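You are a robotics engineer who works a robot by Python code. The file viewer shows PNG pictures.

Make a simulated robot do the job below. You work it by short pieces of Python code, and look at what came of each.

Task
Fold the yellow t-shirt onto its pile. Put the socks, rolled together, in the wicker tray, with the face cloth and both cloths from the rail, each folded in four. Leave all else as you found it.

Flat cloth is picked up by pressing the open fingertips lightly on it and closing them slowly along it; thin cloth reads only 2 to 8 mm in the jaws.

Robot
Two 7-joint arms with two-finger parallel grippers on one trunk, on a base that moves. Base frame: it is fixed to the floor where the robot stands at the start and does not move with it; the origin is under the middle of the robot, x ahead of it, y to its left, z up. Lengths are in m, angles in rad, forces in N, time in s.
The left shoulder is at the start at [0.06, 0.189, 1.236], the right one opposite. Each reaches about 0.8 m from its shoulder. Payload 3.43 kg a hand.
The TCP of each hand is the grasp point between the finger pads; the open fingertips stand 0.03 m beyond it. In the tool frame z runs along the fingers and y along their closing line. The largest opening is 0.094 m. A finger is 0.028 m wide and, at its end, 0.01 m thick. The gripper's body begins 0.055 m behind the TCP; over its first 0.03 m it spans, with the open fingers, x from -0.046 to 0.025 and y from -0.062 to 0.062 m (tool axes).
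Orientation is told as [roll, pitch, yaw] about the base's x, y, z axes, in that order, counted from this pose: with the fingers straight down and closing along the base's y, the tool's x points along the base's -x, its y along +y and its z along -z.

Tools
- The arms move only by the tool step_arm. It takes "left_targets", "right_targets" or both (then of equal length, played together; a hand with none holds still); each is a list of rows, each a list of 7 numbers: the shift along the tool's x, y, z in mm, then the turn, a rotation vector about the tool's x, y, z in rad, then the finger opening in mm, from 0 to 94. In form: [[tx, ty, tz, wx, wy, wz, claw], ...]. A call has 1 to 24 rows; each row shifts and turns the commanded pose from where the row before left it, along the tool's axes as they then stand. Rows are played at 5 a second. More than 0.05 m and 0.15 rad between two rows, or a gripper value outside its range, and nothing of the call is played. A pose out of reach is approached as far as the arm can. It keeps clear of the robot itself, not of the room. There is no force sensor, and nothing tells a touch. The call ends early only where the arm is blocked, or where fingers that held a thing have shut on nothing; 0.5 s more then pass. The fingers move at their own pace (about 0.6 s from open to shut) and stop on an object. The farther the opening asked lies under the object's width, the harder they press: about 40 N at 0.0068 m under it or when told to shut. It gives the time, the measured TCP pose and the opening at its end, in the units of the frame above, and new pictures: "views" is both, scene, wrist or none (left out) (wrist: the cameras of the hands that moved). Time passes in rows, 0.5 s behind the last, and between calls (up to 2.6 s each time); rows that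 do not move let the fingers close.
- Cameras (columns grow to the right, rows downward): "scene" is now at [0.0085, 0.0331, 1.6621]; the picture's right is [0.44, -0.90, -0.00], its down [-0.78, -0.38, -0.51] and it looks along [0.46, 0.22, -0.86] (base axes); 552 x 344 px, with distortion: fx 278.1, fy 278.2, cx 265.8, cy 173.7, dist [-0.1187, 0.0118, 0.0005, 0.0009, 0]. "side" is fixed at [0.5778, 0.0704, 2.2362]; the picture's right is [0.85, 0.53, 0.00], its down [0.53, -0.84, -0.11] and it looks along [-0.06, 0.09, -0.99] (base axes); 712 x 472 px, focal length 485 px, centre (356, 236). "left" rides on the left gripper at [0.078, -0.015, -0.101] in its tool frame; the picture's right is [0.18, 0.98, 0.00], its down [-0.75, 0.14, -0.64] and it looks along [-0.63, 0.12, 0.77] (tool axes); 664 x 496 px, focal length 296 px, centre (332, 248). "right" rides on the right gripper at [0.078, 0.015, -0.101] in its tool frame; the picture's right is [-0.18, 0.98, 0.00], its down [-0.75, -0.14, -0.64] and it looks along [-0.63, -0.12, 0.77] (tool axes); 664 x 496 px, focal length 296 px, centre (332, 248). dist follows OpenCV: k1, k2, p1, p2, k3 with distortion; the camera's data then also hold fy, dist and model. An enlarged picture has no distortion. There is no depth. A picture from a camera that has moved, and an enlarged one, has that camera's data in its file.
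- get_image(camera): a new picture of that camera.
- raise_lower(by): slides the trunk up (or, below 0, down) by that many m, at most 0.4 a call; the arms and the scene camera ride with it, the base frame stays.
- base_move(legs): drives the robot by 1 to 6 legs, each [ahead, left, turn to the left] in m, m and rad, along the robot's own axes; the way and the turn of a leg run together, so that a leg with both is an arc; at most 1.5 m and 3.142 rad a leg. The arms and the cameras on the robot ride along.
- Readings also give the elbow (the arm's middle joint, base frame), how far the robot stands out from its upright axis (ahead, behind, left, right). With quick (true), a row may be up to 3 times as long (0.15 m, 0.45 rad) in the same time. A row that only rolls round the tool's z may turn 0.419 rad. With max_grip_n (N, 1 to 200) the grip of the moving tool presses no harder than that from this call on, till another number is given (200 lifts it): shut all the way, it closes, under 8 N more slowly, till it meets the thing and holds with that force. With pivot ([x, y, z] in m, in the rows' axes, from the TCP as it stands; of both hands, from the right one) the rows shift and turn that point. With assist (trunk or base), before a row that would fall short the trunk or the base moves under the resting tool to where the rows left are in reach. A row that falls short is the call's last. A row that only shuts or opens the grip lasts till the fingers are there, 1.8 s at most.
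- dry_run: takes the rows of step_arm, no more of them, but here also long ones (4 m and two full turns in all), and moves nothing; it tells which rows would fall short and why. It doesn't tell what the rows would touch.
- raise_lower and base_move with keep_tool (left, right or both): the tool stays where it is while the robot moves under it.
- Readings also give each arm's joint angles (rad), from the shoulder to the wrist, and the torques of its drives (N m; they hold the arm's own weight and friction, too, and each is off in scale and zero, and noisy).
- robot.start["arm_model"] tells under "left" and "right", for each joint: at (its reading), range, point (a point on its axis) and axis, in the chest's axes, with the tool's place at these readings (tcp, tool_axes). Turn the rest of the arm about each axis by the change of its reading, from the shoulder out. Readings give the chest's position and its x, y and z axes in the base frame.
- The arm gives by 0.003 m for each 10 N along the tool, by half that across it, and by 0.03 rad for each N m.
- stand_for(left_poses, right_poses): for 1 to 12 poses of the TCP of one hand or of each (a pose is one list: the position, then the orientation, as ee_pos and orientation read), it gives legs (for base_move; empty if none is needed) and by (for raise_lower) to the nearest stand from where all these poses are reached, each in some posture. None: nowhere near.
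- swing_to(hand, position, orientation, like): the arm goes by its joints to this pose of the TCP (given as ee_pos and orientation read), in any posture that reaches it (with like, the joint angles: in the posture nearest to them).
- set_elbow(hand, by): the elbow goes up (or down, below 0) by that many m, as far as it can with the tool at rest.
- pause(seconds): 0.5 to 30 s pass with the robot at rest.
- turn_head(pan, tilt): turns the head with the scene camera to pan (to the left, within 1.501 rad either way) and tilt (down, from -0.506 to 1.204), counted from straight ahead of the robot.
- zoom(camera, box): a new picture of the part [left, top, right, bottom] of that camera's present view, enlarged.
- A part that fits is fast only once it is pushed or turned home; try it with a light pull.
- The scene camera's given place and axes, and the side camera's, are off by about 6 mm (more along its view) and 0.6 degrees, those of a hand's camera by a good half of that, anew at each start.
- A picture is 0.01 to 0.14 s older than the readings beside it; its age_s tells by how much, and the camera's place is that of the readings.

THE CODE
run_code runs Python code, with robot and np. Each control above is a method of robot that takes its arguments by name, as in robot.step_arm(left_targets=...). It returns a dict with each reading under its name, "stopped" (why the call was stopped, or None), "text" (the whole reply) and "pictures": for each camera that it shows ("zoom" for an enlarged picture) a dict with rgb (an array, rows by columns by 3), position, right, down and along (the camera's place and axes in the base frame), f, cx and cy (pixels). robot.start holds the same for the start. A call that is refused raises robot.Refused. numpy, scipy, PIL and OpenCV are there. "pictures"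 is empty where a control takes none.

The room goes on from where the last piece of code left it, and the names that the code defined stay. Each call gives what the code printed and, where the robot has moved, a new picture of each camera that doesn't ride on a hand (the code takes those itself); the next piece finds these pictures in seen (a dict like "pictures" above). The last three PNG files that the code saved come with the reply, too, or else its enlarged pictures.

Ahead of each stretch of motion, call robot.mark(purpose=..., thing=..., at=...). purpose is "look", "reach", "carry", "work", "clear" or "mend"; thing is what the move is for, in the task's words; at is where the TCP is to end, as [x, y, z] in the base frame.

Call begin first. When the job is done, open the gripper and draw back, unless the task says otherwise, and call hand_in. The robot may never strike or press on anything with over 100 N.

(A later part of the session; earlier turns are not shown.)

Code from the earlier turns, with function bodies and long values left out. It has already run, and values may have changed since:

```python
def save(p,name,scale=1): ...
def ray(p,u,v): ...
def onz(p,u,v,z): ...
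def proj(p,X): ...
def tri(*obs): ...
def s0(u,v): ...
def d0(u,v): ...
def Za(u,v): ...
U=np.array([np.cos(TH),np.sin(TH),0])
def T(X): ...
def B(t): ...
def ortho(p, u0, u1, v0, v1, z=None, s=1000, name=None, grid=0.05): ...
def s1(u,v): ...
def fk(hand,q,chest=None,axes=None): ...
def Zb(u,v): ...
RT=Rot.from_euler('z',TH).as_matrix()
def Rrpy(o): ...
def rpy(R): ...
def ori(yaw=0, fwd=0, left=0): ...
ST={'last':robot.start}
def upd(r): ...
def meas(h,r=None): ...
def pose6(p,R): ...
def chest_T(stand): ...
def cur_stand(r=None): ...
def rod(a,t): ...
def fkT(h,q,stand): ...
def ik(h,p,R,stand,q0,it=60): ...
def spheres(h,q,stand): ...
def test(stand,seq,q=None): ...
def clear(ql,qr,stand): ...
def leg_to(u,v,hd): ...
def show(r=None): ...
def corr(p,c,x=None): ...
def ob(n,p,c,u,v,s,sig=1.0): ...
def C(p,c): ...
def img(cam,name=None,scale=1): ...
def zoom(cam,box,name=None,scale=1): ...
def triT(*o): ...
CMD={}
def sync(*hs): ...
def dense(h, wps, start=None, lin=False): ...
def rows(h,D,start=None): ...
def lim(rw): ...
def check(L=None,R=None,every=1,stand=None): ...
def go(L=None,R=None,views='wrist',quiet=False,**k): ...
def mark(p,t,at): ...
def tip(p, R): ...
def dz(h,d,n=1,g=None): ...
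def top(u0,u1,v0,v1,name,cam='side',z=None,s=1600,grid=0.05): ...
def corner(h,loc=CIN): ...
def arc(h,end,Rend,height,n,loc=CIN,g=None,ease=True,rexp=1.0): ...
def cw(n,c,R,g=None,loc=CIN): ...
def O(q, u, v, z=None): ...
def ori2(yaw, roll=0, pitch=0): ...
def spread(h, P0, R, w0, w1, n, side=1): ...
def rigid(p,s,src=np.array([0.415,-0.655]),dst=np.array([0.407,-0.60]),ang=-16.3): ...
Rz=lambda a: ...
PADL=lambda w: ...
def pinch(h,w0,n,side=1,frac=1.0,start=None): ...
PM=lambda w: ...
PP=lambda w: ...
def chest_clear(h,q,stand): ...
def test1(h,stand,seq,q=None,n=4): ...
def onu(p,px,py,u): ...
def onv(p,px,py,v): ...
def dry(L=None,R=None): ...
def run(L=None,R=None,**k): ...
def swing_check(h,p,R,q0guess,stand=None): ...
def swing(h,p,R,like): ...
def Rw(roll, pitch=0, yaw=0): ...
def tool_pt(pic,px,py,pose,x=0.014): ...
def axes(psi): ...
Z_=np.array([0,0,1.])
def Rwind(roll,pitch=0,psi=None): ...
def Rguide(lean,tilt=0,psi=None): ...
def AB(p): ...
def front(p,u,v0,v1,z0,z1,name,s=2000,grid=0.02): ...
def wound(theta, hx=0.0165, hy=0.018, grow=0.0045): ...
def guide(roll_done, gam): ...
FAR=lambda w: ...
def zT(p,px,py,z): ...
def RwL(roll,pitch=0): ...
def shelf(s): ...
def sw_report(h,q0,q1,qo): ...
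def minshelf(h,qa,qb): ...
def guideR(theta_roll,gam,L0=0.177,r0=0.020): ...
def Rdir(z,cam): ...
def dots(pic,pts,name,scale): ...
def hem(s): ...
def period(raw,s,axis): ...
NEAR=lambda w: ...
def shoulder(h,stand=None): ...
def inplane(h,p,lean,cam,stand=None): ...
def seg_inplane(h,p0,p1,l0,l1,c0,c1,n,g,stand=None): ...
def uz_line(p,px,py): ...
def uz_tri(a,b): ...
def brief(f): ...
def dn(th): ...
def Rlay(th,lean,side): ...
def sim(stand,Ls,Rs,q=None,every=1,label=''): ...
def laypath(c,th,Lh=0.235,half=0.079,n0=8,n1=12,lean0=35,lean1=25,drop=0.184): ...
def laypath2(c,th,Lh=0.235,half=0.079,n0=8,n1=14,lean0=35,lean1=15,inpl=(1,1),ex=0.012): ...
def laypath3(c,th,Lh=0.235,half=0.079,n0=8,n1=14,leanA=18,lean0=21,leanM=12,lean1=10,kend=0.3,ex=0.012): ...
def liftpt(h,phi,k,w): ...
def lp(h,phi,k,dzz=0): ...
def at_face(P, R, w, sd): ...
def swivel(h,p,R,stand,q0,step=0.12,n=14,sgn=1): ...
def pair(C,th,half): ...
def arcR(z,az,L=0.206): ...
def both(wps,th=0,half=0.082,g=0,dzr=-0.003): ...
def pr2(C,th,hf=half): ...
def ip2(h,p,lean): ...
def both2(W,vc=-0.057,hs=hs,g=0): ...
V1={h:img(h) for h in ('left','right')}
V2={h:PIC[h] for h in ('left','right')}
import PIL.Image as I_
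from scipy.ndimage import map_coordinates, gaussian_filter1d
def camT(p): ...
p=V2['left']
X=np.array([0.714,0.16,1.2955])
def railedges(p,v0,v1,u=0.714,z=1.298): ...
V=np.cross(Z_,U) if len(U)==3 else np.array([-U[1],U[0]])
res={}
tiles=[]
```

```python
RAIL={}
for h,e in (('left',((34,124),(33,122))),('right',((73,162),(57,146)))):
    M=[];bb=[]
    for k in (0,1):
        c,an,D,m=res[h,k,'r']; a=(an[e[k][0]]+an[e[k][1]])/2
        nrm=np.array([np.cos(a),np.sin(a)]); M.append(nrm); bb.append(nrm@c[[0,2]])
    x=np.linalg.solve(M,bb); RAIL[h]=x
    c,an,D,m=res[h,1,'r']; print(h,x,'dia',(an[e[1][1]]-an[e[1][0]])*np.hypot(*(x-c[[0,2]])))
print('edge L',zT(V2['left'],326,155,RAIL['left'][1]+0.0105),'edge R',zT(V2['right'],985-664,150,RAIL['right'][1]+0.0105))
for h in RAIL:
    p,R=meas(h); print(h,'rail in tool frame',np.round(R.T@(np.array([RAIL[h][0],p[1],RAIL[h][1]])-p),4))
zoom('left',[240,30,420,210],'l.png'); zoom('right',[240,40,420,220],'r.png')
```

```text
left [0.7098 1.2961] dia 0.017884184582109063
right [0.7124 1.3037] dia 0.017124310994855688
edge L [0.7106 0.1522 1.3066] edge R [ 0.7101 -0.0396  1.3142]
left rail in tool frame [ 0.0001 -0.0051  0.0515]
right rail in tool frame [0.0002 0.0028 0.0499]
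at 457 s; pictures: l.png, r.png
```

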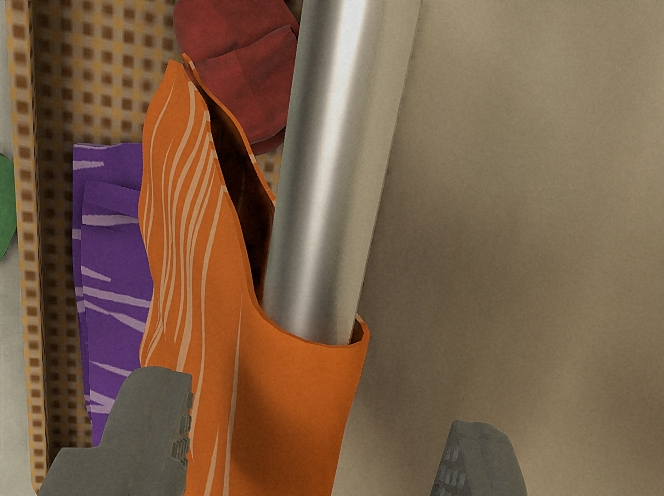

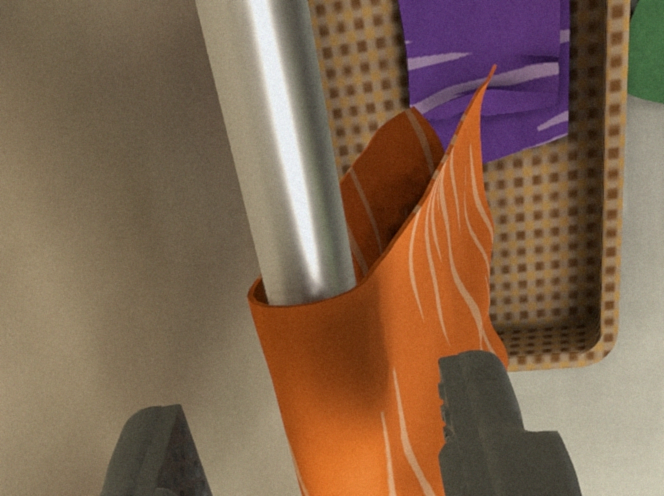

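```python
def tool_pt(h,p,px,py,zt=0.03):
    P,R=meas(h); c=camT(p)
    X=np.array(zT(p,px,py,c[2]-0.1)); dr=R.T@(X-c); c0=R.T@(c-P)
    return c0+dr*(zt-c0[2])/dr[2]
zl=zoom('left',[240,30,420,210]); zr=zoom('right',[240,40,420,220])
for h,p,pts in (('left',zl,((192,374),(456,422))),('right',zr,((181,405),(440,357)))):
    t=[tool_pt(h,p,*x) for x in pts]; print(h,np.round(t,4),'mid y',round((t[0][1]+t[1][1])/2,4),meas(h)[0],ST['last'][h+'_grip_width'])
```

```text
left [[ 0.014  -0.0232  0.03  ]
 [ 0.0136  0.023   0.03  ]] mid y -0.0001 [0.7033 0.1339 1.3475] 0.0434
right [[ 0.0132 -0.0223  0.03  ]
 [ 0.0138  0.024   0.03  ]] mid y 0.0008 [ 0.7039 -0.0159  1.353 ] 0.0437
at 457 s; pictures: 785_zoom.png, 786_zoom.png
```

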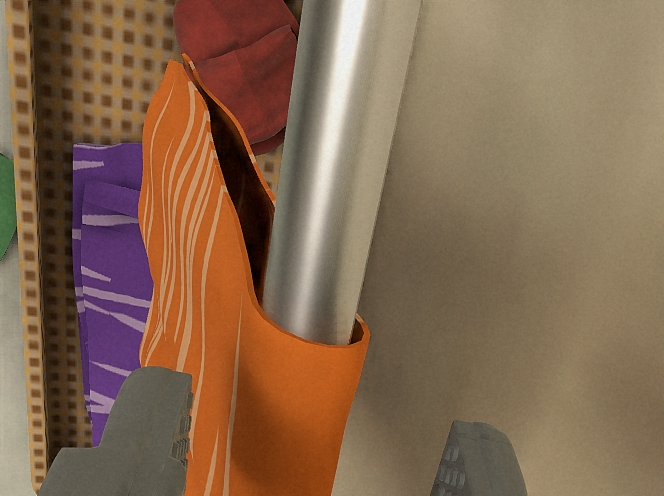

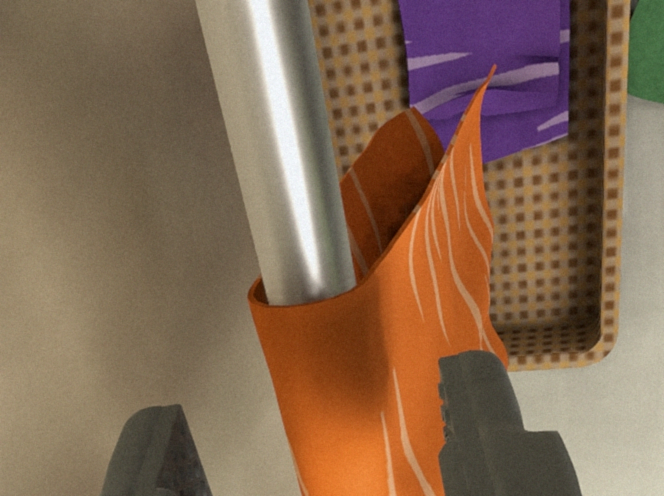

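```python
RY={'left':0.0,'right':0.0008}
def rail_tool(h):
    p,R=meas(h); x=R.T@(np.array([RAIL[h][0],p[1],RAIL[h][1]])-p); x[1]-=RY[h]; return x
S_={}
for h,dv in (('left',0.0),('right',-0.0057)):
    x=rail_tool(h); p,R=CMD[h]; dl=R@np.array([0,x[1],x[2]-0.023])+np.array([0,dv,0])
    S_[h]=[(p+R@np.array([0,x[1],0.006])+np.array([0,dv,0]),R,42),(p+R@np.array([0,x[1],0.016])+np.array([0,dv,0]),R,40),(p+dl-R[:,2]*0.004,R,36),(p+dl,R,34)]
mark('reach','orange cloth on the rail',(S_['left'][-1][0]+S_['right'][-1][0])/2)
run(S_['left'],S_['right'],max_grip_n=18)
for h in RAIL: print(h,np.round(rail_tool(h),4))
zoom('left',[250,100,410,230],'l.png'); zoom('right',[245,100,405,230],'r.png')
```

```text
left 4 (10.0, 0.0); right 4 (10.0, 0.0); every row is in reach
model: err 0.0002 {'arms': (0.07, 0), 'rail': (-0.018, 3), 'wall': (0.103, 3), 'frame': (0.815, 0)} [-0.24  0.71  0.05  1.34 -0.07  0.81 -1.29] [-0.22  0.54  0.44  1.06 -0.06  0.89 -1.31]
left at [0.7039 0.1332 1.3189] err mm [ 0.2 -0.8 -0.4] rot [-0.002  0.003 -0.004] grip 0.0358 q [-0.237, 0.705, 0.056, 1.347, -0.07, 0.813, -1.293] tau [0.08, -16.37, -9.34, -4.71, -0.06, -0.27, 0.04]
right at [ 0.7074 -0.0223  1.3263] err mm [ 1.  -0.6 -0.3] rot [ 0.004  0.002 -0.   ] grip 0.0358 q [-0.22, 0.522, 0.461, 1.038, -0.058, 0.899, -1.321] tau [-0.38, -14.3, -9.91, -4.84, -0.08, -0.24, 0.02]
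t 458.5 chest z 1.4174
left [0.0001 0.0007 0.0235]
right [ 0.0001 -0.0006  0.0231]
at 459 s; pictures: scene, side, l.png, r.png
```

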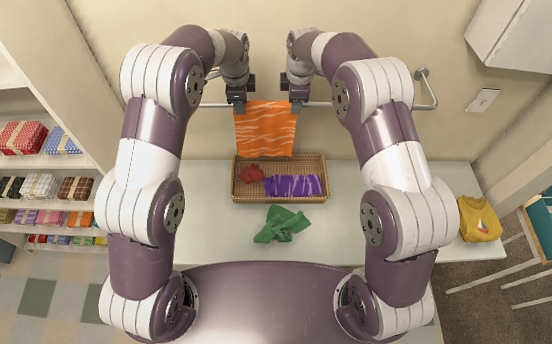

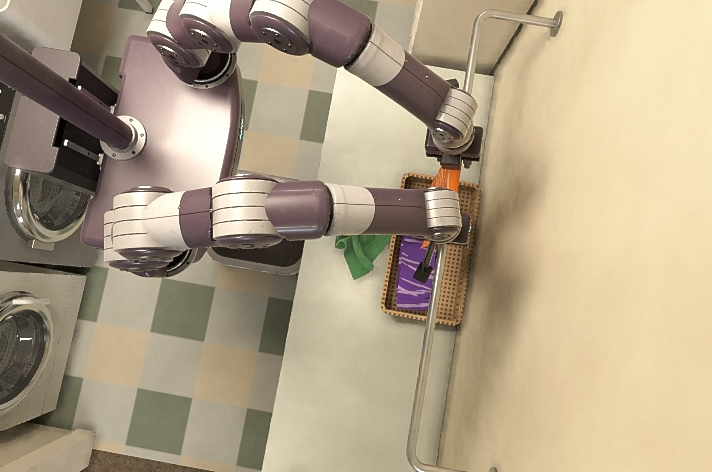

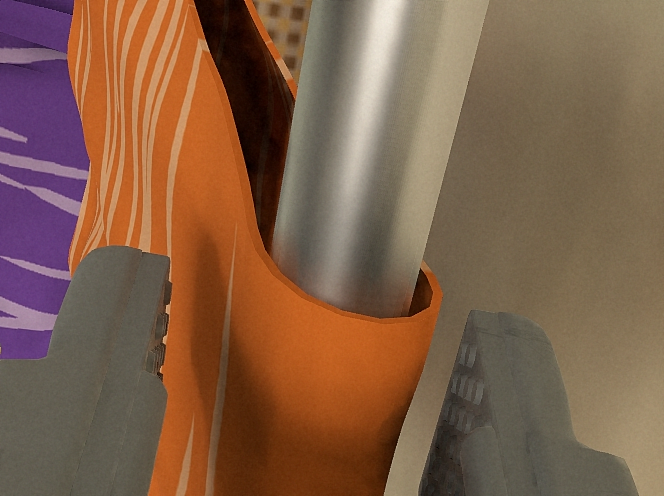

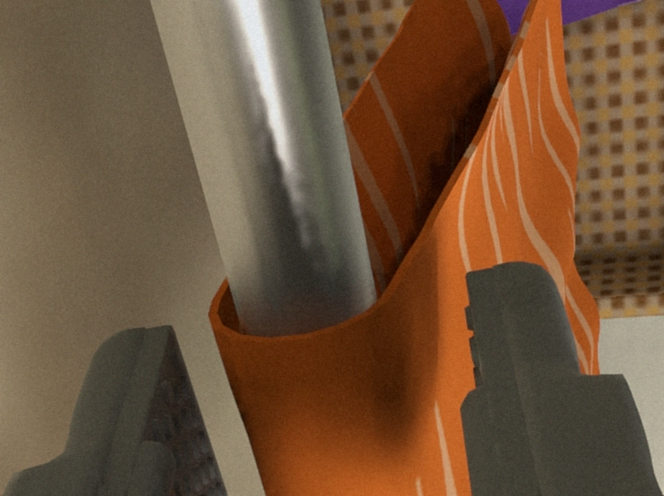

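```python
zl=zoom('left',[250,100,410,230],'l.png'); zr=zoom('right',[245,100,405,230],'r.png')
for h,p,e,f in (('left',zl,((276,225),(432,225)),((169,257),(472,310))),('right',zr,((222,255),(367,255)),((172,326),(466,271)))):
    t=[tool_pt(h,p,*x,zt=0.0233) for x in e]; ff=[tool_pt(h,p,*x) for x in f]
    print(h,'rail y',np.round([t[0][1],t[1][1],(t[0][1]+t[1][1])/2],4),'fingers',np.round([ff[0][1],ff[1][1],(ff[0][1]+ff[1][1])/2],4))
```

```text
left rail y [-0.0072  0.0103  0.0016] fingers [-0.0193  0.019  -0.0001]
right rail y [-0.0078  0.0087  0.0004] fingers [-0.0181  0.0198  0.0009]
at 459 s; pictures: l.png, r.png
```

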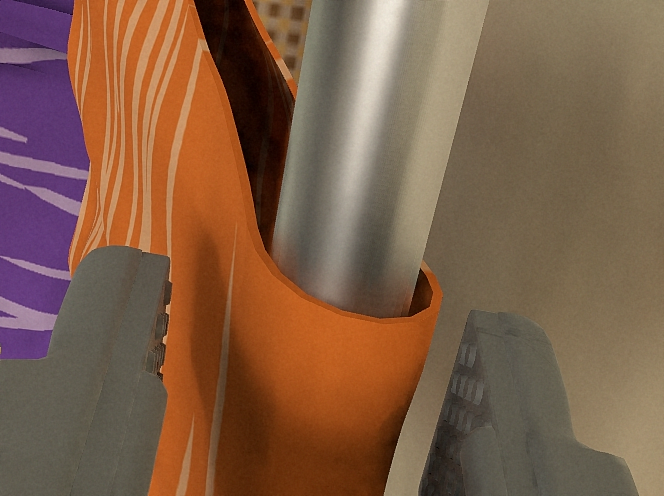

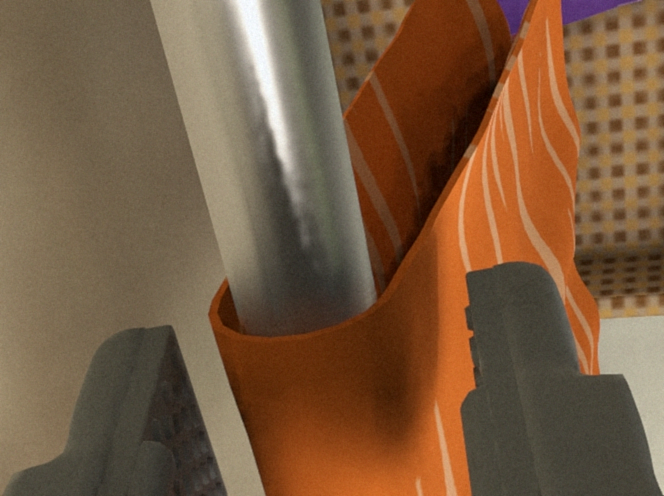

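```python
S_={}
for h,dy in (('left',0.0015),('right',-0.0005)):
    p,R=CMD[h]; p=p+R[:,1]*dy
    S_[h]=[(p,R,28),(p,R,0),(p,R,0)]
m0={h:meas(h)[0].copy() for h in RAIL}
mark('reach','orange cloth on the rail',(S_['left'][-1][0]+S_['right'][-1][0])/2)
run(S_['left'],S_['right'],max_grip_n=18)
for h in RAIL: print(h,np.round(meas(h)[1].T@(meas(h)[0]-m0[h]),4))
zoom('left',[250,100,410,230],'l.png'); zoom('right',[245,100,405,230],'r.png')
```

```text
left 3 (1.5, 0.0); right 3 (0.5, 0.0); every row is in reach
model: err 0.0 {'arms': (0.07, 0), 'rail': (-0.018, 0), 'wall': (0.103, 0), 'frame': (0.815, 0)} [-0.24  0.72  0.05  1.33 -0.07  0.82 -1.29] [-0.22  0.53  0.46  1.03 -0.06  0.9  -1.32]
left at [0.7062 0.1336 1.3201] err mm [ 1.1 -0.4  0.5] rot [-0.    -0.    -0.004] grip 0.0202 q [-0.236, 0.703, 0.056, 1.346, -0.073, 0.813, -1.292] tau [-0.29, -14.86, -9.46, -4.97, 0.14, -0.12, 0.08]
right at [ 0.7091 -0.0222  1.3266] err mm [ 2.2 -0.5 -0.1] rot [ 0.003 -0.007 -0.   ] grip 0.0204 q [-0.22, 0.515, 0.464, 1.044, -0.061, 0.887, -1.319] tau [-0.97, -13.51, -9.17, -3.68, 0.12, 0.63, 0.02]
t 460.1 chest z 1.4174
left [ 0.0005  0.0025 -0.0006]
right [-0.0001 -0.0017  0.0001]
at 460 s; pictures: scene, side, l.png, r.png
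```

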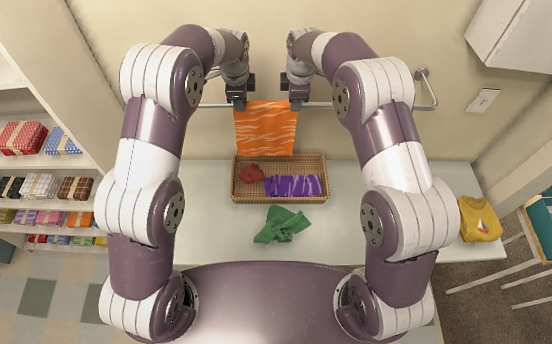

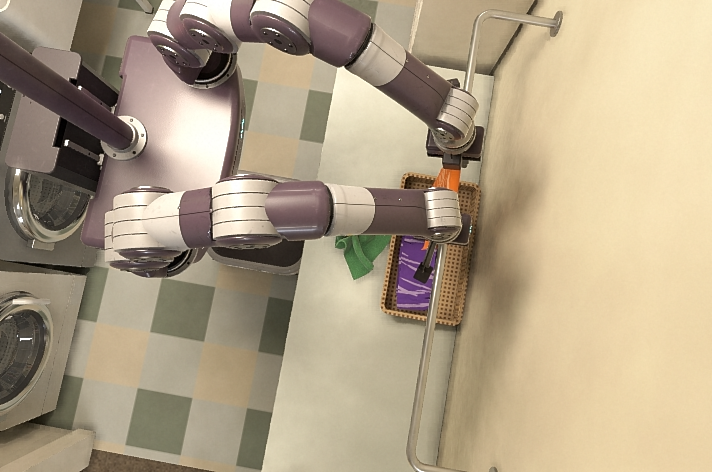

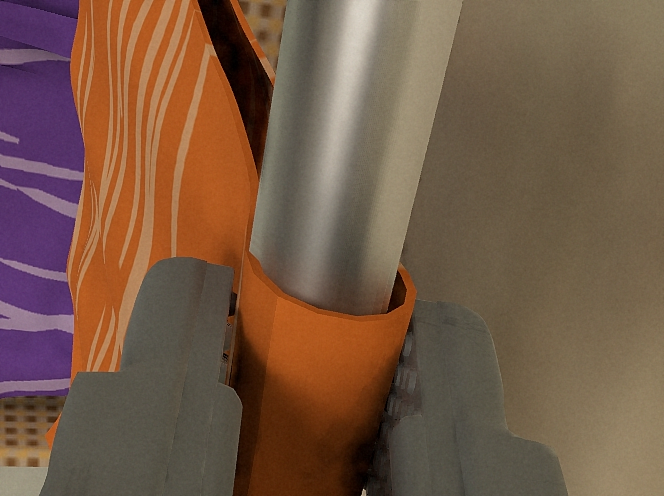

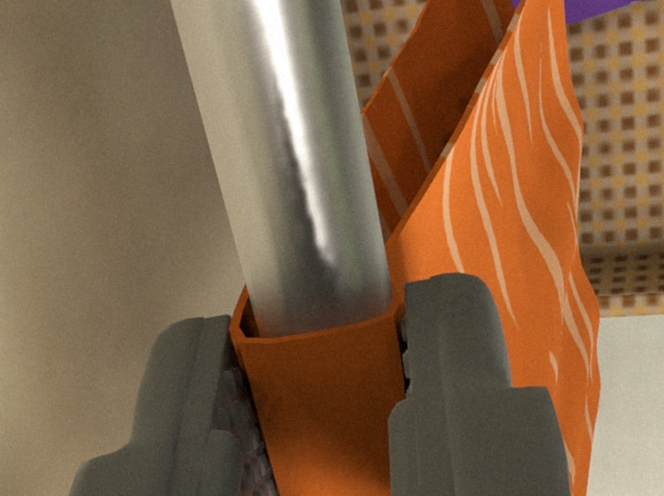

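```python
S_={}
for h,dy in (('left',0.0003),('right',-0.0008)):
    p,R=CMD[h]; p=p+R[:,1]*dy
    S_[h]=[(p-R[:,2]*s,R,0) for s in (0.001,0.004,0.007,0.010,0.013,0.016,0.019,0.022,0.026,0.031)]
mark('carry','orange cloth from the rail',(S_['left'][-1][0]+S_['right'][-1][0])/2)
run(S_['left'],S_['right'],max_grip_n=18)
zoom('left',[230,40,430,230],'l.png'); zoom('right',[230,40,430,230],'r.png')
zoom('scene',[215,80,325,170],'z.png',1.4)
```

```text
left 10 (5.0, 0.0); right 10 (5.0, 0.0); every row is in reach
model: err 0.0002 {'arms': (0.07, 0), 'rail': (-0.017, 0), 'wall': (0.102, 0), 'frame': (0.815, 0)} [-0.24  0.66  0.03  1.35 -0.07  0.88 -1.29] [-0.22  0.54  0.3   1.16 -0.06  0.93 -1.31]
STOPPED stopped in row 7 (right hand): the held thing left the tool; the commanded pose is now the measured one
clock: 461.9
left_ee_pos: [0.601, 0.3854, 1.3358]
left_orientation: [0.225, -0.002, -1.192]
left_grip_width: 0.0038
left_joint angles: [-0.237, 0.679, 0.045, 1.349, -0.07, 0.848, -1.293]
left_joint torques: [-0.03, -15.18, -9.96, -5.34, 0.01, -0.34, 0.0]
left_elbow: [0.304, 0.331, 1.6372]
right_ee_pos: [0.6621, 0.2426, 1.343]
right_orientation: [-0.229, -0.002, 1.953]
right_grip_width: 0.0008
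right_joint angles: [-0.223, 0.497, 0.447, 1.044, -0.061, 0.929, -1.319]
right_joint torques: [-0.32, -13.6, -9.91, -5.24, -0.04, -0.26, -0.03]
right_elbow: [0.4012, 0.0761, 1.6221]
left joints allow a turn about the tool's z of: [1.571, -4.189]
right joints allow a turn about the tool's z of: [4.189, -1.571]
trunk travel left (down, up): [-0.99, 0.0]
robot x, y, heading: [0.0909, 0.1006, 0.383]
stands out: [0.62, 0.26, 0.27, 0.27]
chest position: [0.0924, 0.1023, 1.4172]
chest axes: [[0.9285, 0.3713, -0.0023], [-0.3713, 0.9285, 0.0], [0.0022, 0.0009, 1.0]]
head pan, tilt: [0.002, 1.002]
stopped in row 7 (right hand): the held thing left the tool; the commanded pose is now the measured one
left at [0.7014 0.1332 1.3358] err mm [0. 0. 0.] rot [0. 0. 0.] grip 0.0038 q [-0.237, 0.679, 0.045, 1.349, -0.07, 0.848, -1.293] tau [-0.03, -15.18, -9.96, -5.34, 0.01, -0.34, 0.0]
right at [ 0.7048 -0.0221  1.343 ] err mm [0. 0. 0.] rot [0. 0. 0.] grip 0.0008 q [-0.223, 0.497, 0.447, 1.044, -0.061, 0.929, -1.319] tau [-0.32, -13.6, -9.91, -5.24, -0.04, -0.26, -0.03]
t 461.9 chest z 1.4172
at 462 s; pictures: scene, side, l.png, r.png, z.png
```

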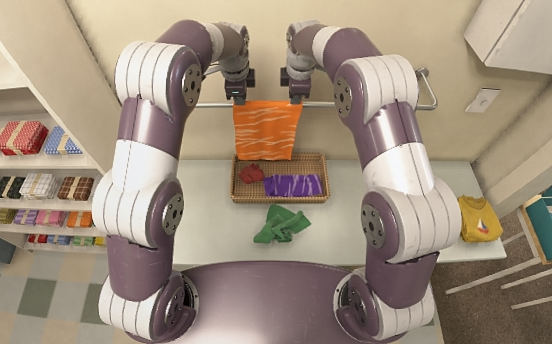

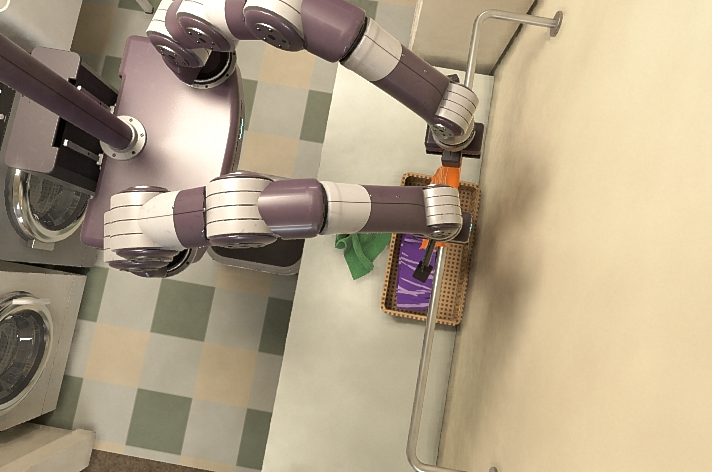

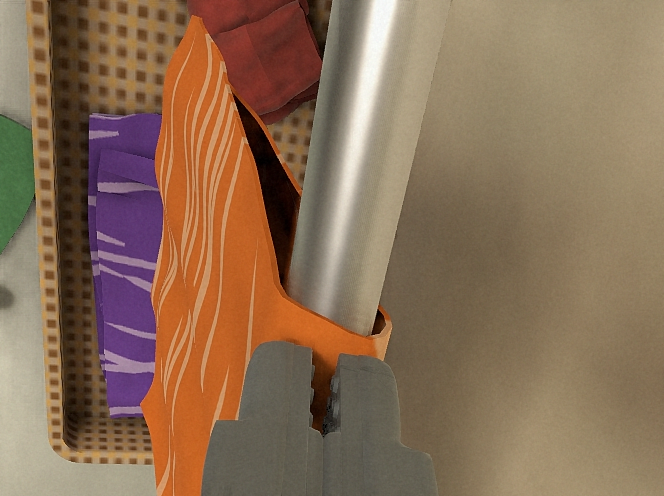

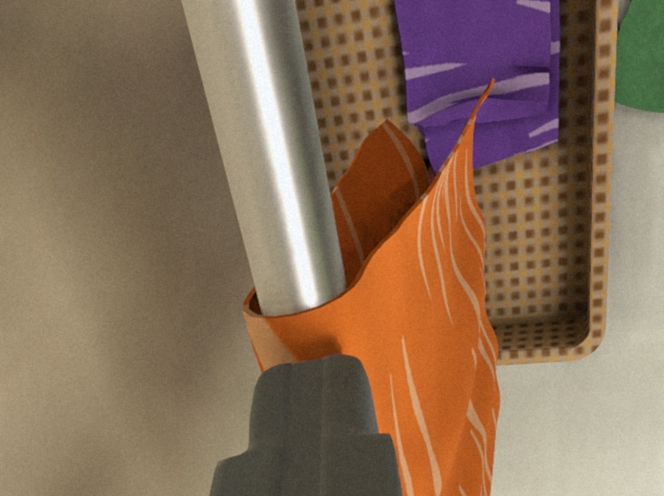

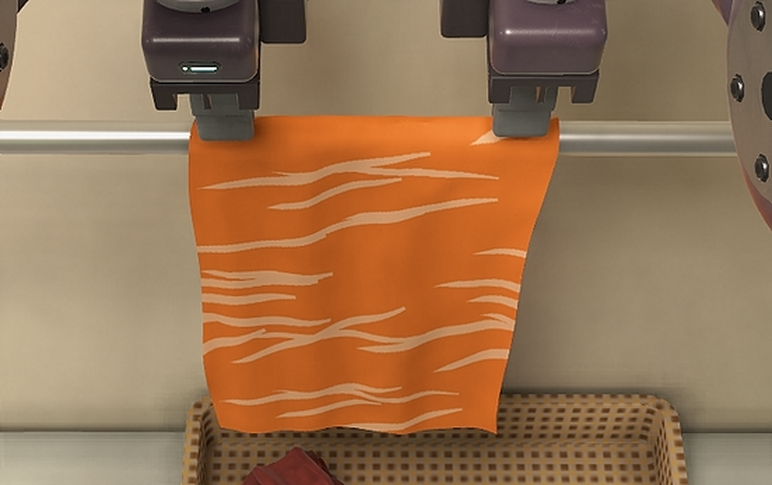

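```python
ps=zoom('scene',[215,80,325,170]); 
front(ps,0.70,-0.06,0.18,1.0,1.34,'f.png',s=2500,grid=0.02)
pt=zoom('side',[405,140,485,260],'t.png',1.3)
a=zoom('left',[265,35,345,110],'l.png'); b=zoom('right',[315,50,395,125],'r.png')
```

```text
at 463 s; pictures: t.png, l.png, r.png
```

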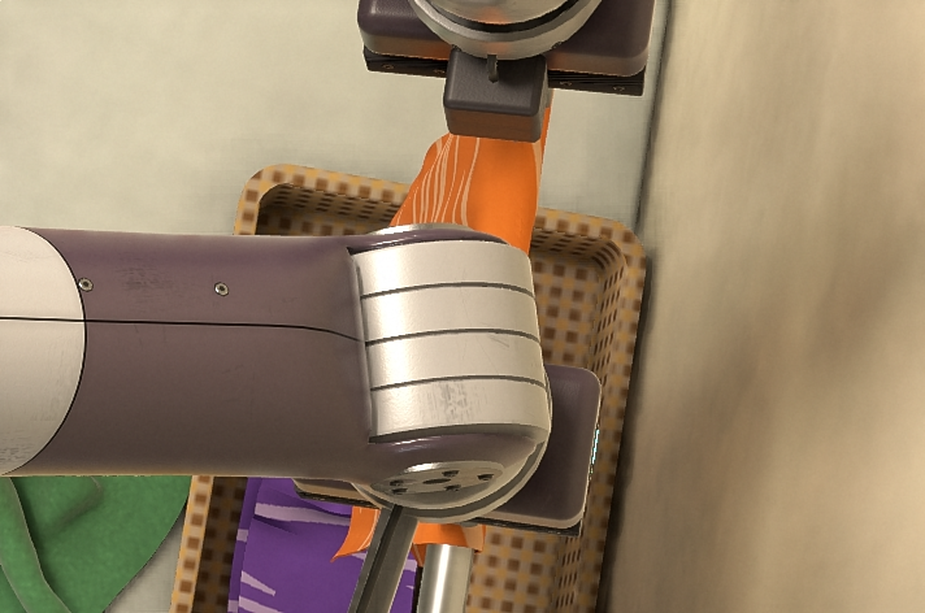

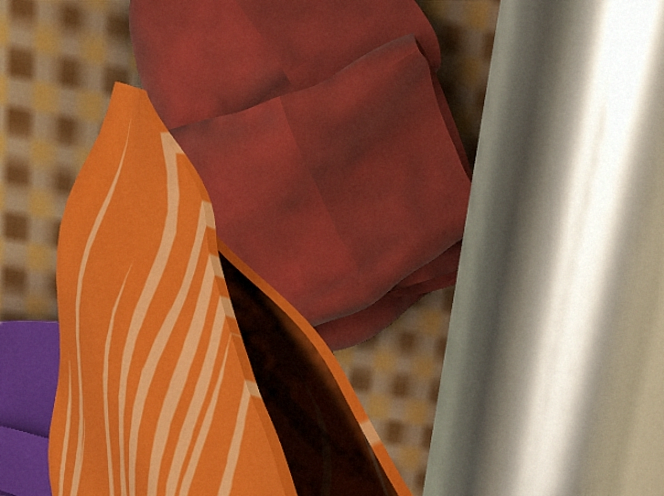

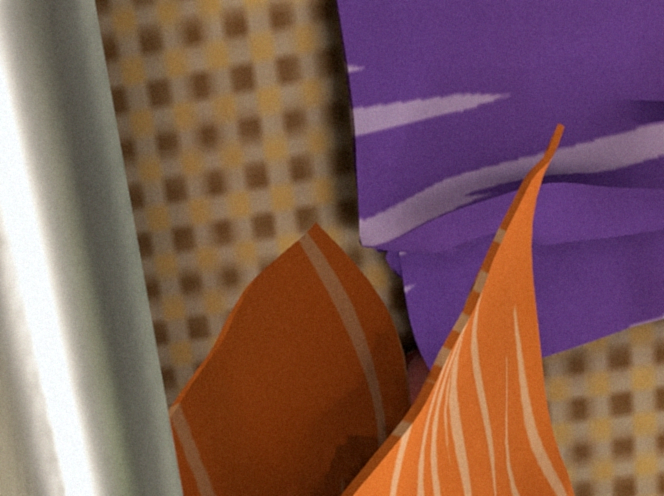

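```python
pl=img('left'); pr=img('right')
def fv(p,u,v0,v1,z0,z1,s=2500):
    vs=np.arange(v1,v0,-1/s); zs=np.arange(z1,z0,-1/s)
    VV,ZZ=np.meshgrid(vs,zs); X=np.stack([np.full_like(VV,u),VV,ZZ],-1).reshape(-1,3)@RT.T
    xy=proj(p,X); im=p['rgb'].astype(float)
    return np.stack([map_coordinates(im[...,k],[xy[:,1],xy[:,0]],order=1) for k in range(3)],1).reshape(len(zs),len(vs),3).astype(np.uint8)
front(ps,0.70,-0.06,0.18,1.0,1.34,'f.png',s=2500,grid=0.02)
front(V1['left'],0.70,-0.06,0.18,1.0,1.34,'f1.png',s=2500,grid=0.02)
front(V1['right'],0.70,-0.06,0.18,1.0,1.34,'f2.png',s=2500,grid=0.02)
```

```text
at 463 s; pictures: f.png, f1.png, f2.png
```

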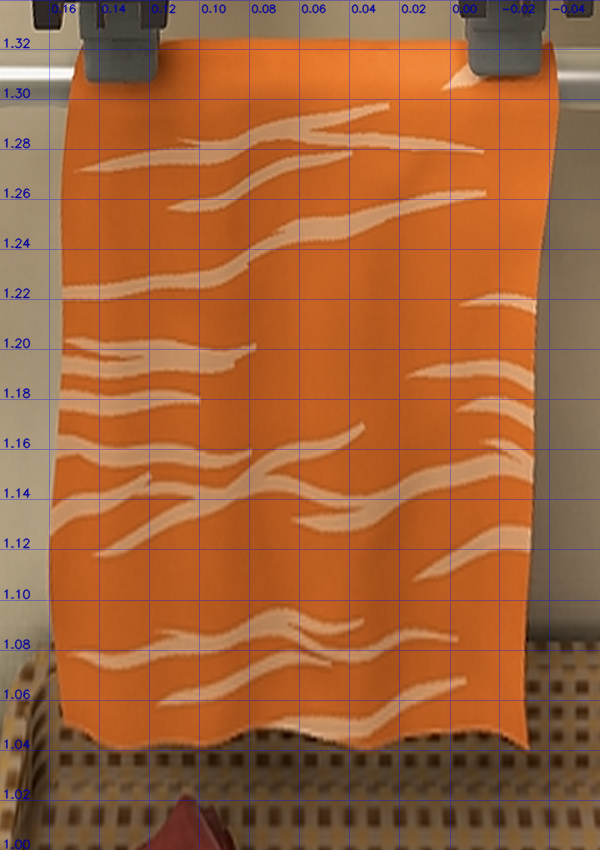

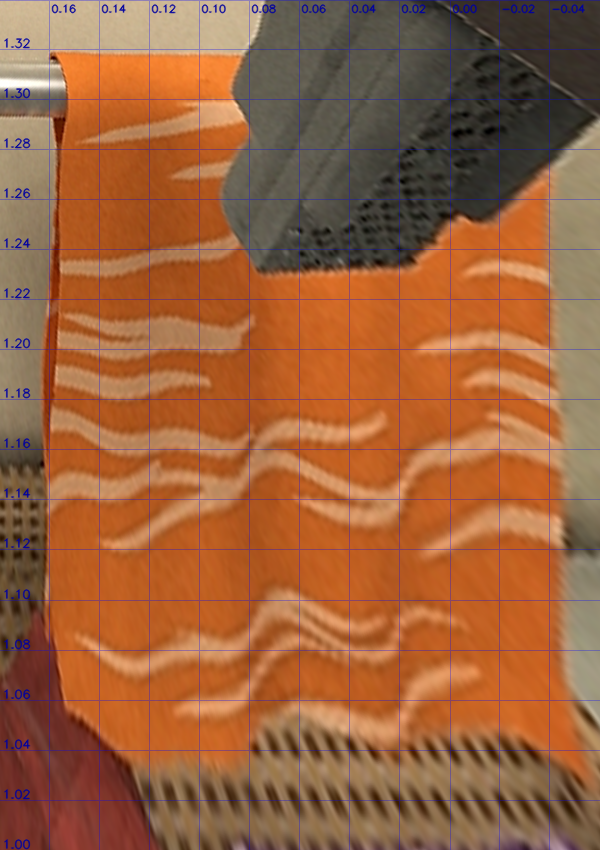

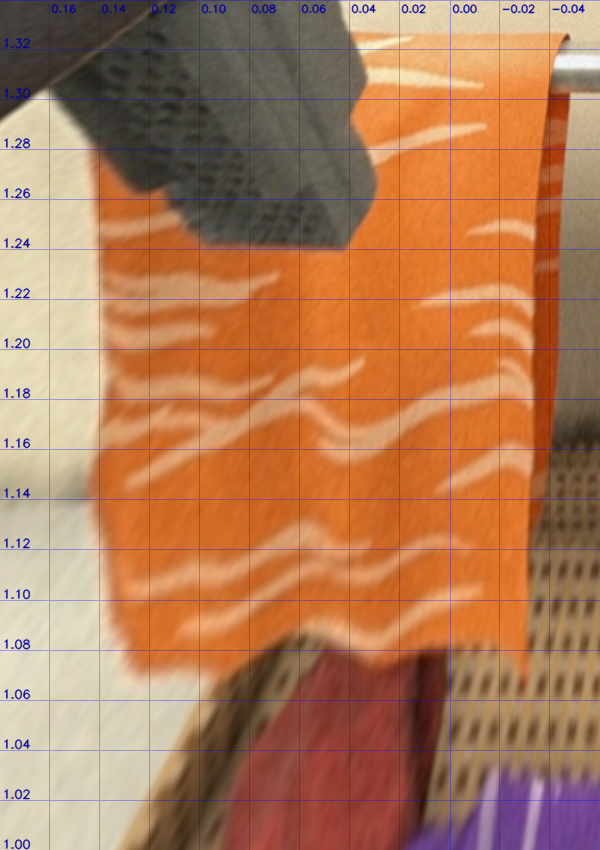

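```python
RY={'left':-0.0015,'right':0.0018}   # includes the offsets found by the clamp
RN={'left':ori(-90,13,0),'right':ori(90,13,0)}
FS={'left':1,'right':-1}             # sign of tool y of the far finger
VH={'left':0.134,'right':-0.0216}
OFF={'left':np.array([0.0008,-0.0005,-0.0004]),'right':np.array([0.0012,-0.0005,-0.0002])}
def railpose(h,yfar_face,zup,w):
    R=RN[h]; ax=np.array([RAIL[h][0],VH[h],RAIL[h][1]])-R[:,1]*RY[h]
    P=ax+R[:,1]*FS[h]*(yfar_face-w/2000)-R[:,2]*(zup+0.03)
    return (P-OFF[h],R,w)
for h in RAIL: print(h,np.round(rail_tool(h),4),np.round(railpose(h,0.0101,-0.007,20.2)[0]+OFF[h],4))
Rp=0.0091
S_={}
for h,th in (('left',32),('right',82)):
    S=[railpose(h,0.001,0.0145,2),railpose(h,0.0,0.015,22),railpose(h,-0.001,0.0145,40),railpose(h,-0.001,0.012,40),railpose(h,0.0,Rp,40)]
    S+=[railpose(h,Rp*np.sin(a),Rp*np.cos(a),40) for a in np.radians(np.linspace(0,th,6)[1:])]
    a=np.radians(th); S+=[railpose(h,0.016*np.sin(a)+0.002,0.016*np.cos(a),40),railpose(h,0.02,0.0,40),railpose(h,0.019,-0.009,38),railpose(h,0.018,-0.016,36)]
    S_[h]=S
mark('mend','orange cloth, slid round the rail',(S_['left'][-1][0]+S_['right'][-1][0])/2)
run(S_['left'],S_['right'],max_grip_n=200)
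for h in RAIL: print(h,np.round(rail_tool(h),4))
zl=zoom('left',[250,100,410,230],'l.png'); zr=zoom('right',[245,100,405,230],'r.png')
ps=zoom('scene',[215,80,325,170]); front(ps,0.70,-0.06,0.18,1.0,1.34,'f.png',s=2500,grid=0.02)
```

```text
left [0.0001 0.0009 0.0406] [0.7061 0.134  1.3189]
right [ 0.0001 -0.0003  0.0399] [ 0.709  -0.0216  1.3266]
left 14 (16.6, 0.005); right 14 (11.0, 0.003); every row is in reach
model: err 0.0002 {'arms': (0.07, 0), 'rail': (-0.027, 13), 'wall': (0.1, 13), 'frame': (0.815, 11)} [-0.23  0.73  0.06  1.33 -0.07  0.8  -1.29] [-0.22  0.58  0.4   1.07 -0.06  0.87 -1.31]
left at [0.708  0.1344 1.3101] err mm [ 0.6 -0.1 -0.4] rot [-0.    -0.002 -0.002] grip 0.037 q [-0.234, 0.719, 0.07, 1.335, -0.073, 0.792, -1.292] tau [0.03, -16.11, -9.86, -4.66, -0.07, -0.31, 0.06]
right at [ 0.7095 -0.0215  1.318 ] err mm [-0.3 -0.4  0. ] rot [ 0.002  0.006 -0.002] grip 0.037 q [-0.222, 0.543, 0.459, 1.033, -0.061, 0.887, -1.316] tau [-0.52, -14.52, -9.85, -4.63, -0.11, -0.25, 0.03]
t 467.2 chest z 1.4173
left [0.     0.0002 0.0141]
right [ 0.     -0.0015  0.0145]
at 467 s; pictures: scene, side, l.png, r.png, f.png
```

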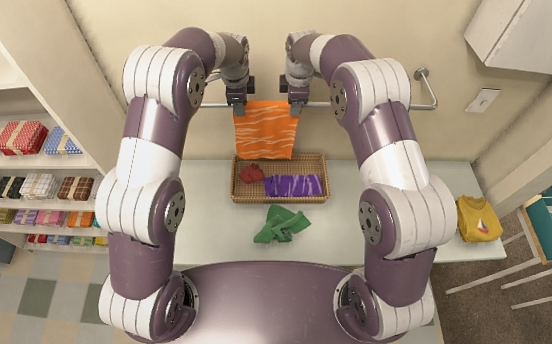

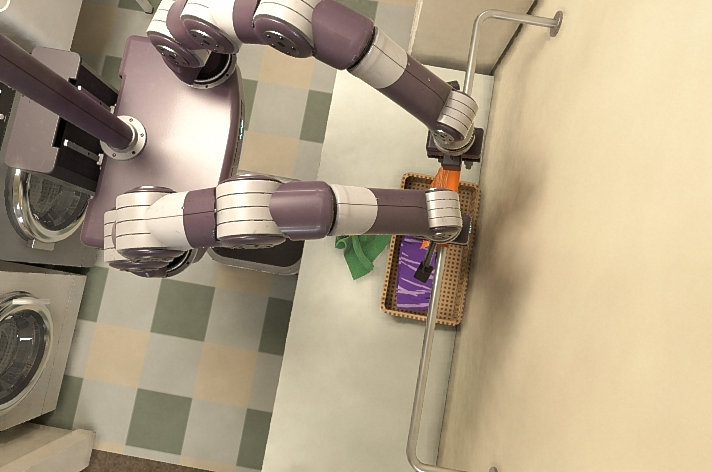

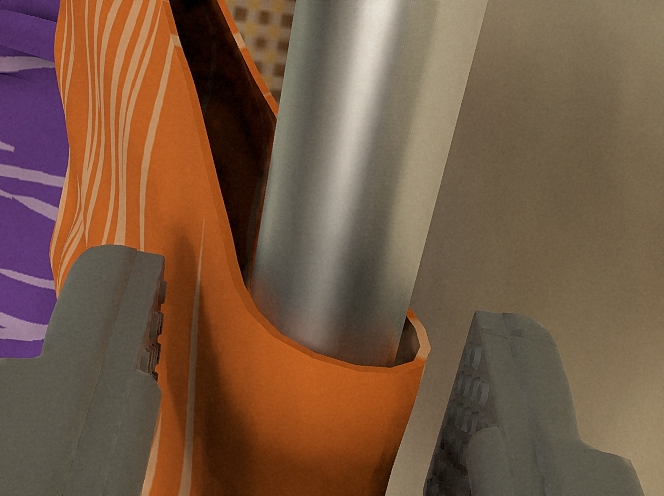

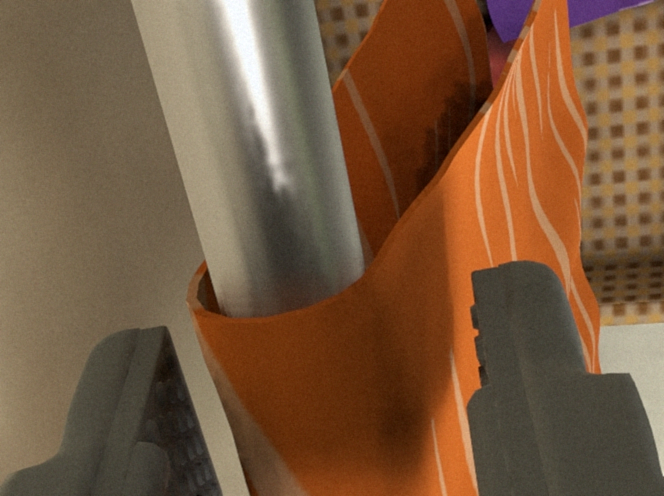

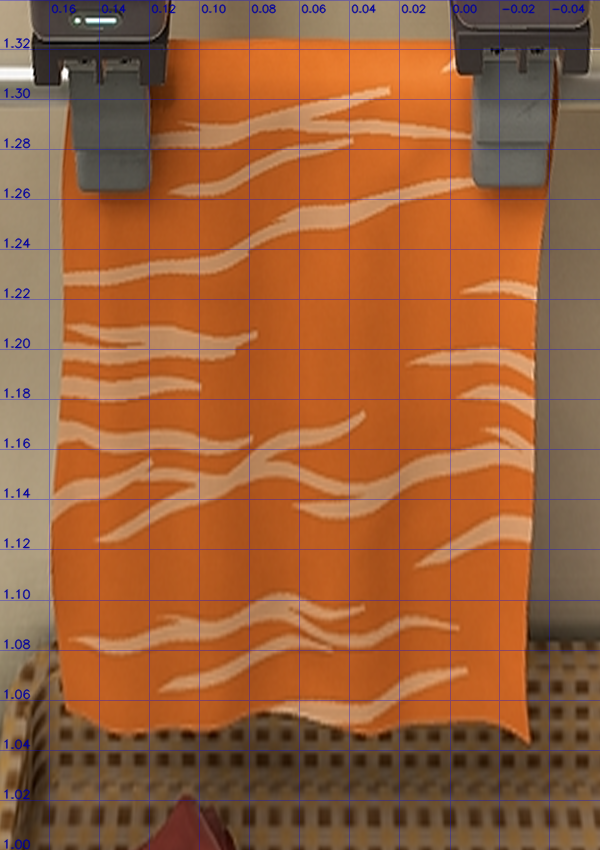

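```python
dy={}
for h,p,e,f in (('left',zl,((255,265),(418,265)),((164,255),(476,312))),('right',zr,((198,240),(357,240)),((165,327),(471,270)))):
    t=[tool_pt(h,p,*x,zt=0.0142) for x in e]; ff=[tool_pt(h,p,*x) for x in f]
    dy[h]=(t[0][1]+t[1][1])/2-(ff[0][1]+ff[1][1])/2
    print(h,'rail y',np.round([t[0][1],t[1][1]],4),'fingers',np.round([ff[0][1],ff[1][1]],4),'off',round(dy[h],4))
```

```text
left rail y [-0.0093  0.0081] fingers [-0.0202  0.0193] off -0.0001
right rail y [-0.008   0.0087] fingers [-0.019   0.0205] off -0.0004
at 467 s; pictures: none, as the robot has not moved
```

```python
S_={}
for h in RAIL:
    p,R=CMD[h]; p=p+R[:,1]*dy[h]
    S_[h]=[(p,R,27),(p,R,0),(p,R,0)]+[(p-R[:,2]*s,R,0) for s in (0.002,0.005,0.008,0.011)]
mark('carry','orange cloth from the rail',(S_['left'][-1][0]+S_['right'][-1][0])/2)
run(S_['left'],S_['right'],max_grip_n=14)
for h in RAIL: print(h,np.round(rail_tool(h),4))
zl=zoom('left',[250,100,410,230],'l.png'); zr=zoom('right',[245,100,405,230],'r.png')
ps=zoom('scene',[215,80,325,170]); front(ps,0.70,-0.06,0.18,1.0,1.34,'f.png',s=2500,grid=0.02)
```

```text
left 7 (3.0, 0.0); right 7 (3.0, 0.0); every row is in reach
model: err 0.0 {'arms': (0.07, 0), 'rail': (-0.027, 0), 'wall': (0.1, 0), 'frame': (0.815, 0)} [-0.23  0.71  0.06  1.33 -0.07  0.82 -1.29] [-0.22  0.53  0.45  1.03 -0.06  0.91 -1.32]
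left at [0.7065 0.1346 1.3195] err mm [ 1.8  0.1 -1.7] rot [-0.    -0.002 -0.002] grip 0.0203 q [-0.236, 0.691, 0.068, 1.353, -0.075, 0.806, -1.29] tau [-0.32, -17.57, -11.04, -5.67, 0.01, -0.03, 0.11]
right at [ 0.709  -0.0213  1.3274] err mm [ 1.3 -0.2 -1.4] rot [ 0.003 -0.003 -0.002] grip 0.0204 q [-0.223, 0.511, 0.461, 1.052, -0.061, 0.888, -1.314] tau [-1.1, -15.23, -10.03, -4.0, 0.03, 0.68, 0.0]
t 470.3 chest z 1.4173
left [ 0.     -0.0006  0.0235]
right [0.0001 0.0003 0.0238]
at 471 s; pictures: scene, side, l.png, r.png, f.png
```

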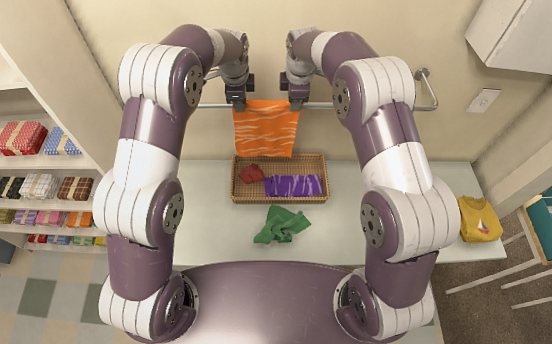

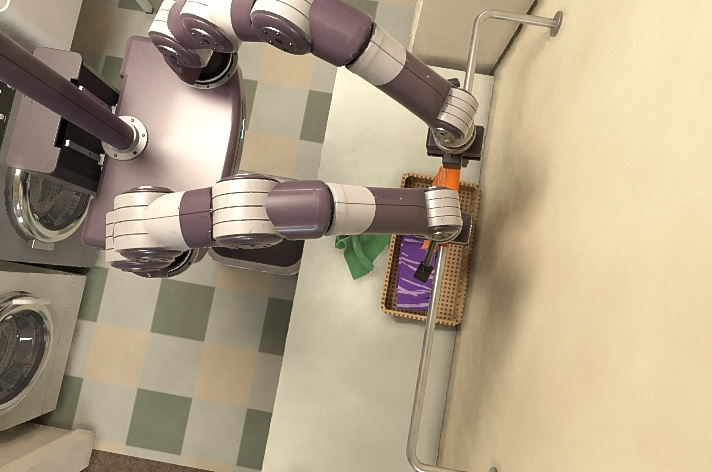

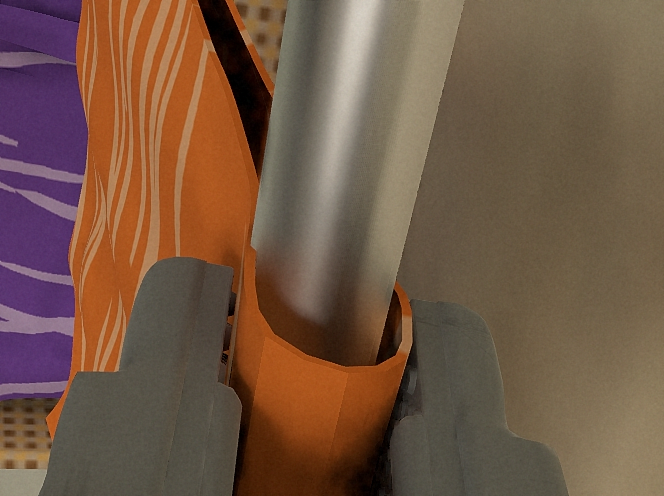

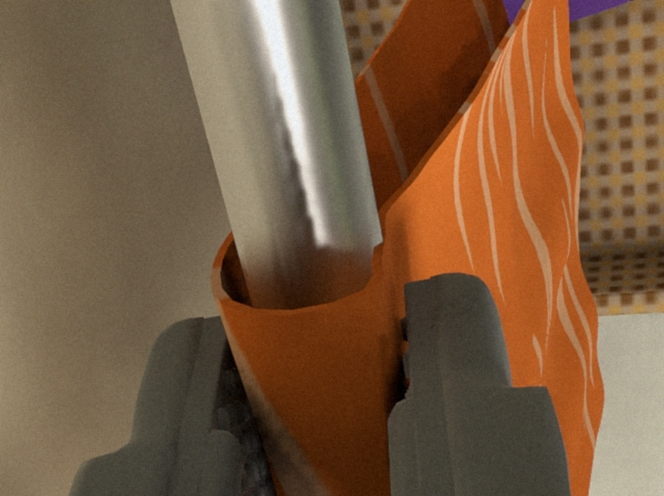

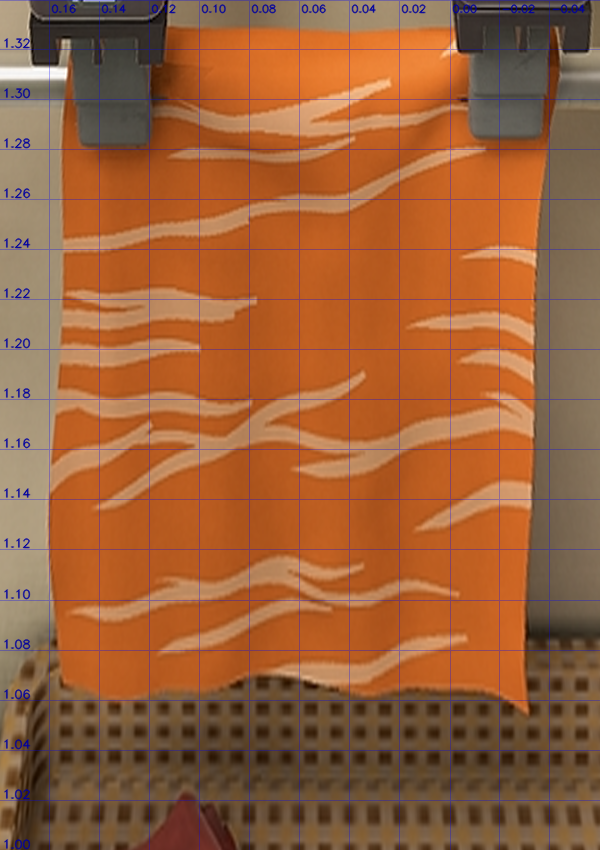

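```python
S_={}
for h,c_ in (('left',0.0003),('right',-0.0006)):
    p,R=CMD[h]; p=p+R[:,1]*c_
    S_[h]=[(p-R[:,2]*s,R,0) for s in (0.002,0.004,0.006,0.008,0.010,0.012,0.014,0.016,0.018,0.022,0.028)]
mark('carry','orange cloth from the rail',(S_['left'][-1][0]+S_['right'][-1][0])/2)
run(S_['left'],S_['right'],max_grip_n=14)
for h in RAIL: print(h,np.round(rail_tool(h),4))
zl=zoom('left',[230,40,430,230],'l.png'); zr=zoom('right',[230,40,430,230],'r.png')
ps=zoom('scene',[215,80,325,170]); front(ps,0.70,-0.06,0.18,1.0,1.36,'f.png',s=2500,grid=0.02)
```

```text
left 11 (6.0, 0.0); right 11 (6.0, 0.0); every row is in reach
model: err 0.0001 {'arms': (0.07, 0), 'rail': (-0.015, 0), 'wall': (0.102, 0), 'frame': (0.815, 0)} [-0.24  0.65  0.05  1.36 -0.07  0.87 -1.29] [-0.23  0.53  0.32  1.15 -0.06  0.93 -1.31]
left at [0.699  0.1341 1.3481] err mm [ 0.3 -0.4 -0.4] rot [-0.    -0.003 -0.002] grip 0.006 q [-0.239, 0.651, 0.047, 1.351, -0.072, 0.866, -1.293] tau [0.4, -15.49, -9.72, -5.13, -0.05, -0.28, 0.01]
right at [ 0.7014 -0.0219  1.3563] err mm [-0.6 -0.8  0.1] rot [ 0.003 -0.    -0.   ] grip 0.0067 q [-0.223, 0.48, 0.429, 1.052, -0.058, 0.958, -1.321] tau [-0.33, -13.38, -10.03, -5.17, -0.1, -0.2, 0.02]
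t 473.5 chest z 1.4174
left [0.     0.0002 0.0531]
right [ 0.0002 -0.0006  0.0537]
at 474 s; pictures: scene, side, l.png, r.png, f.png
```

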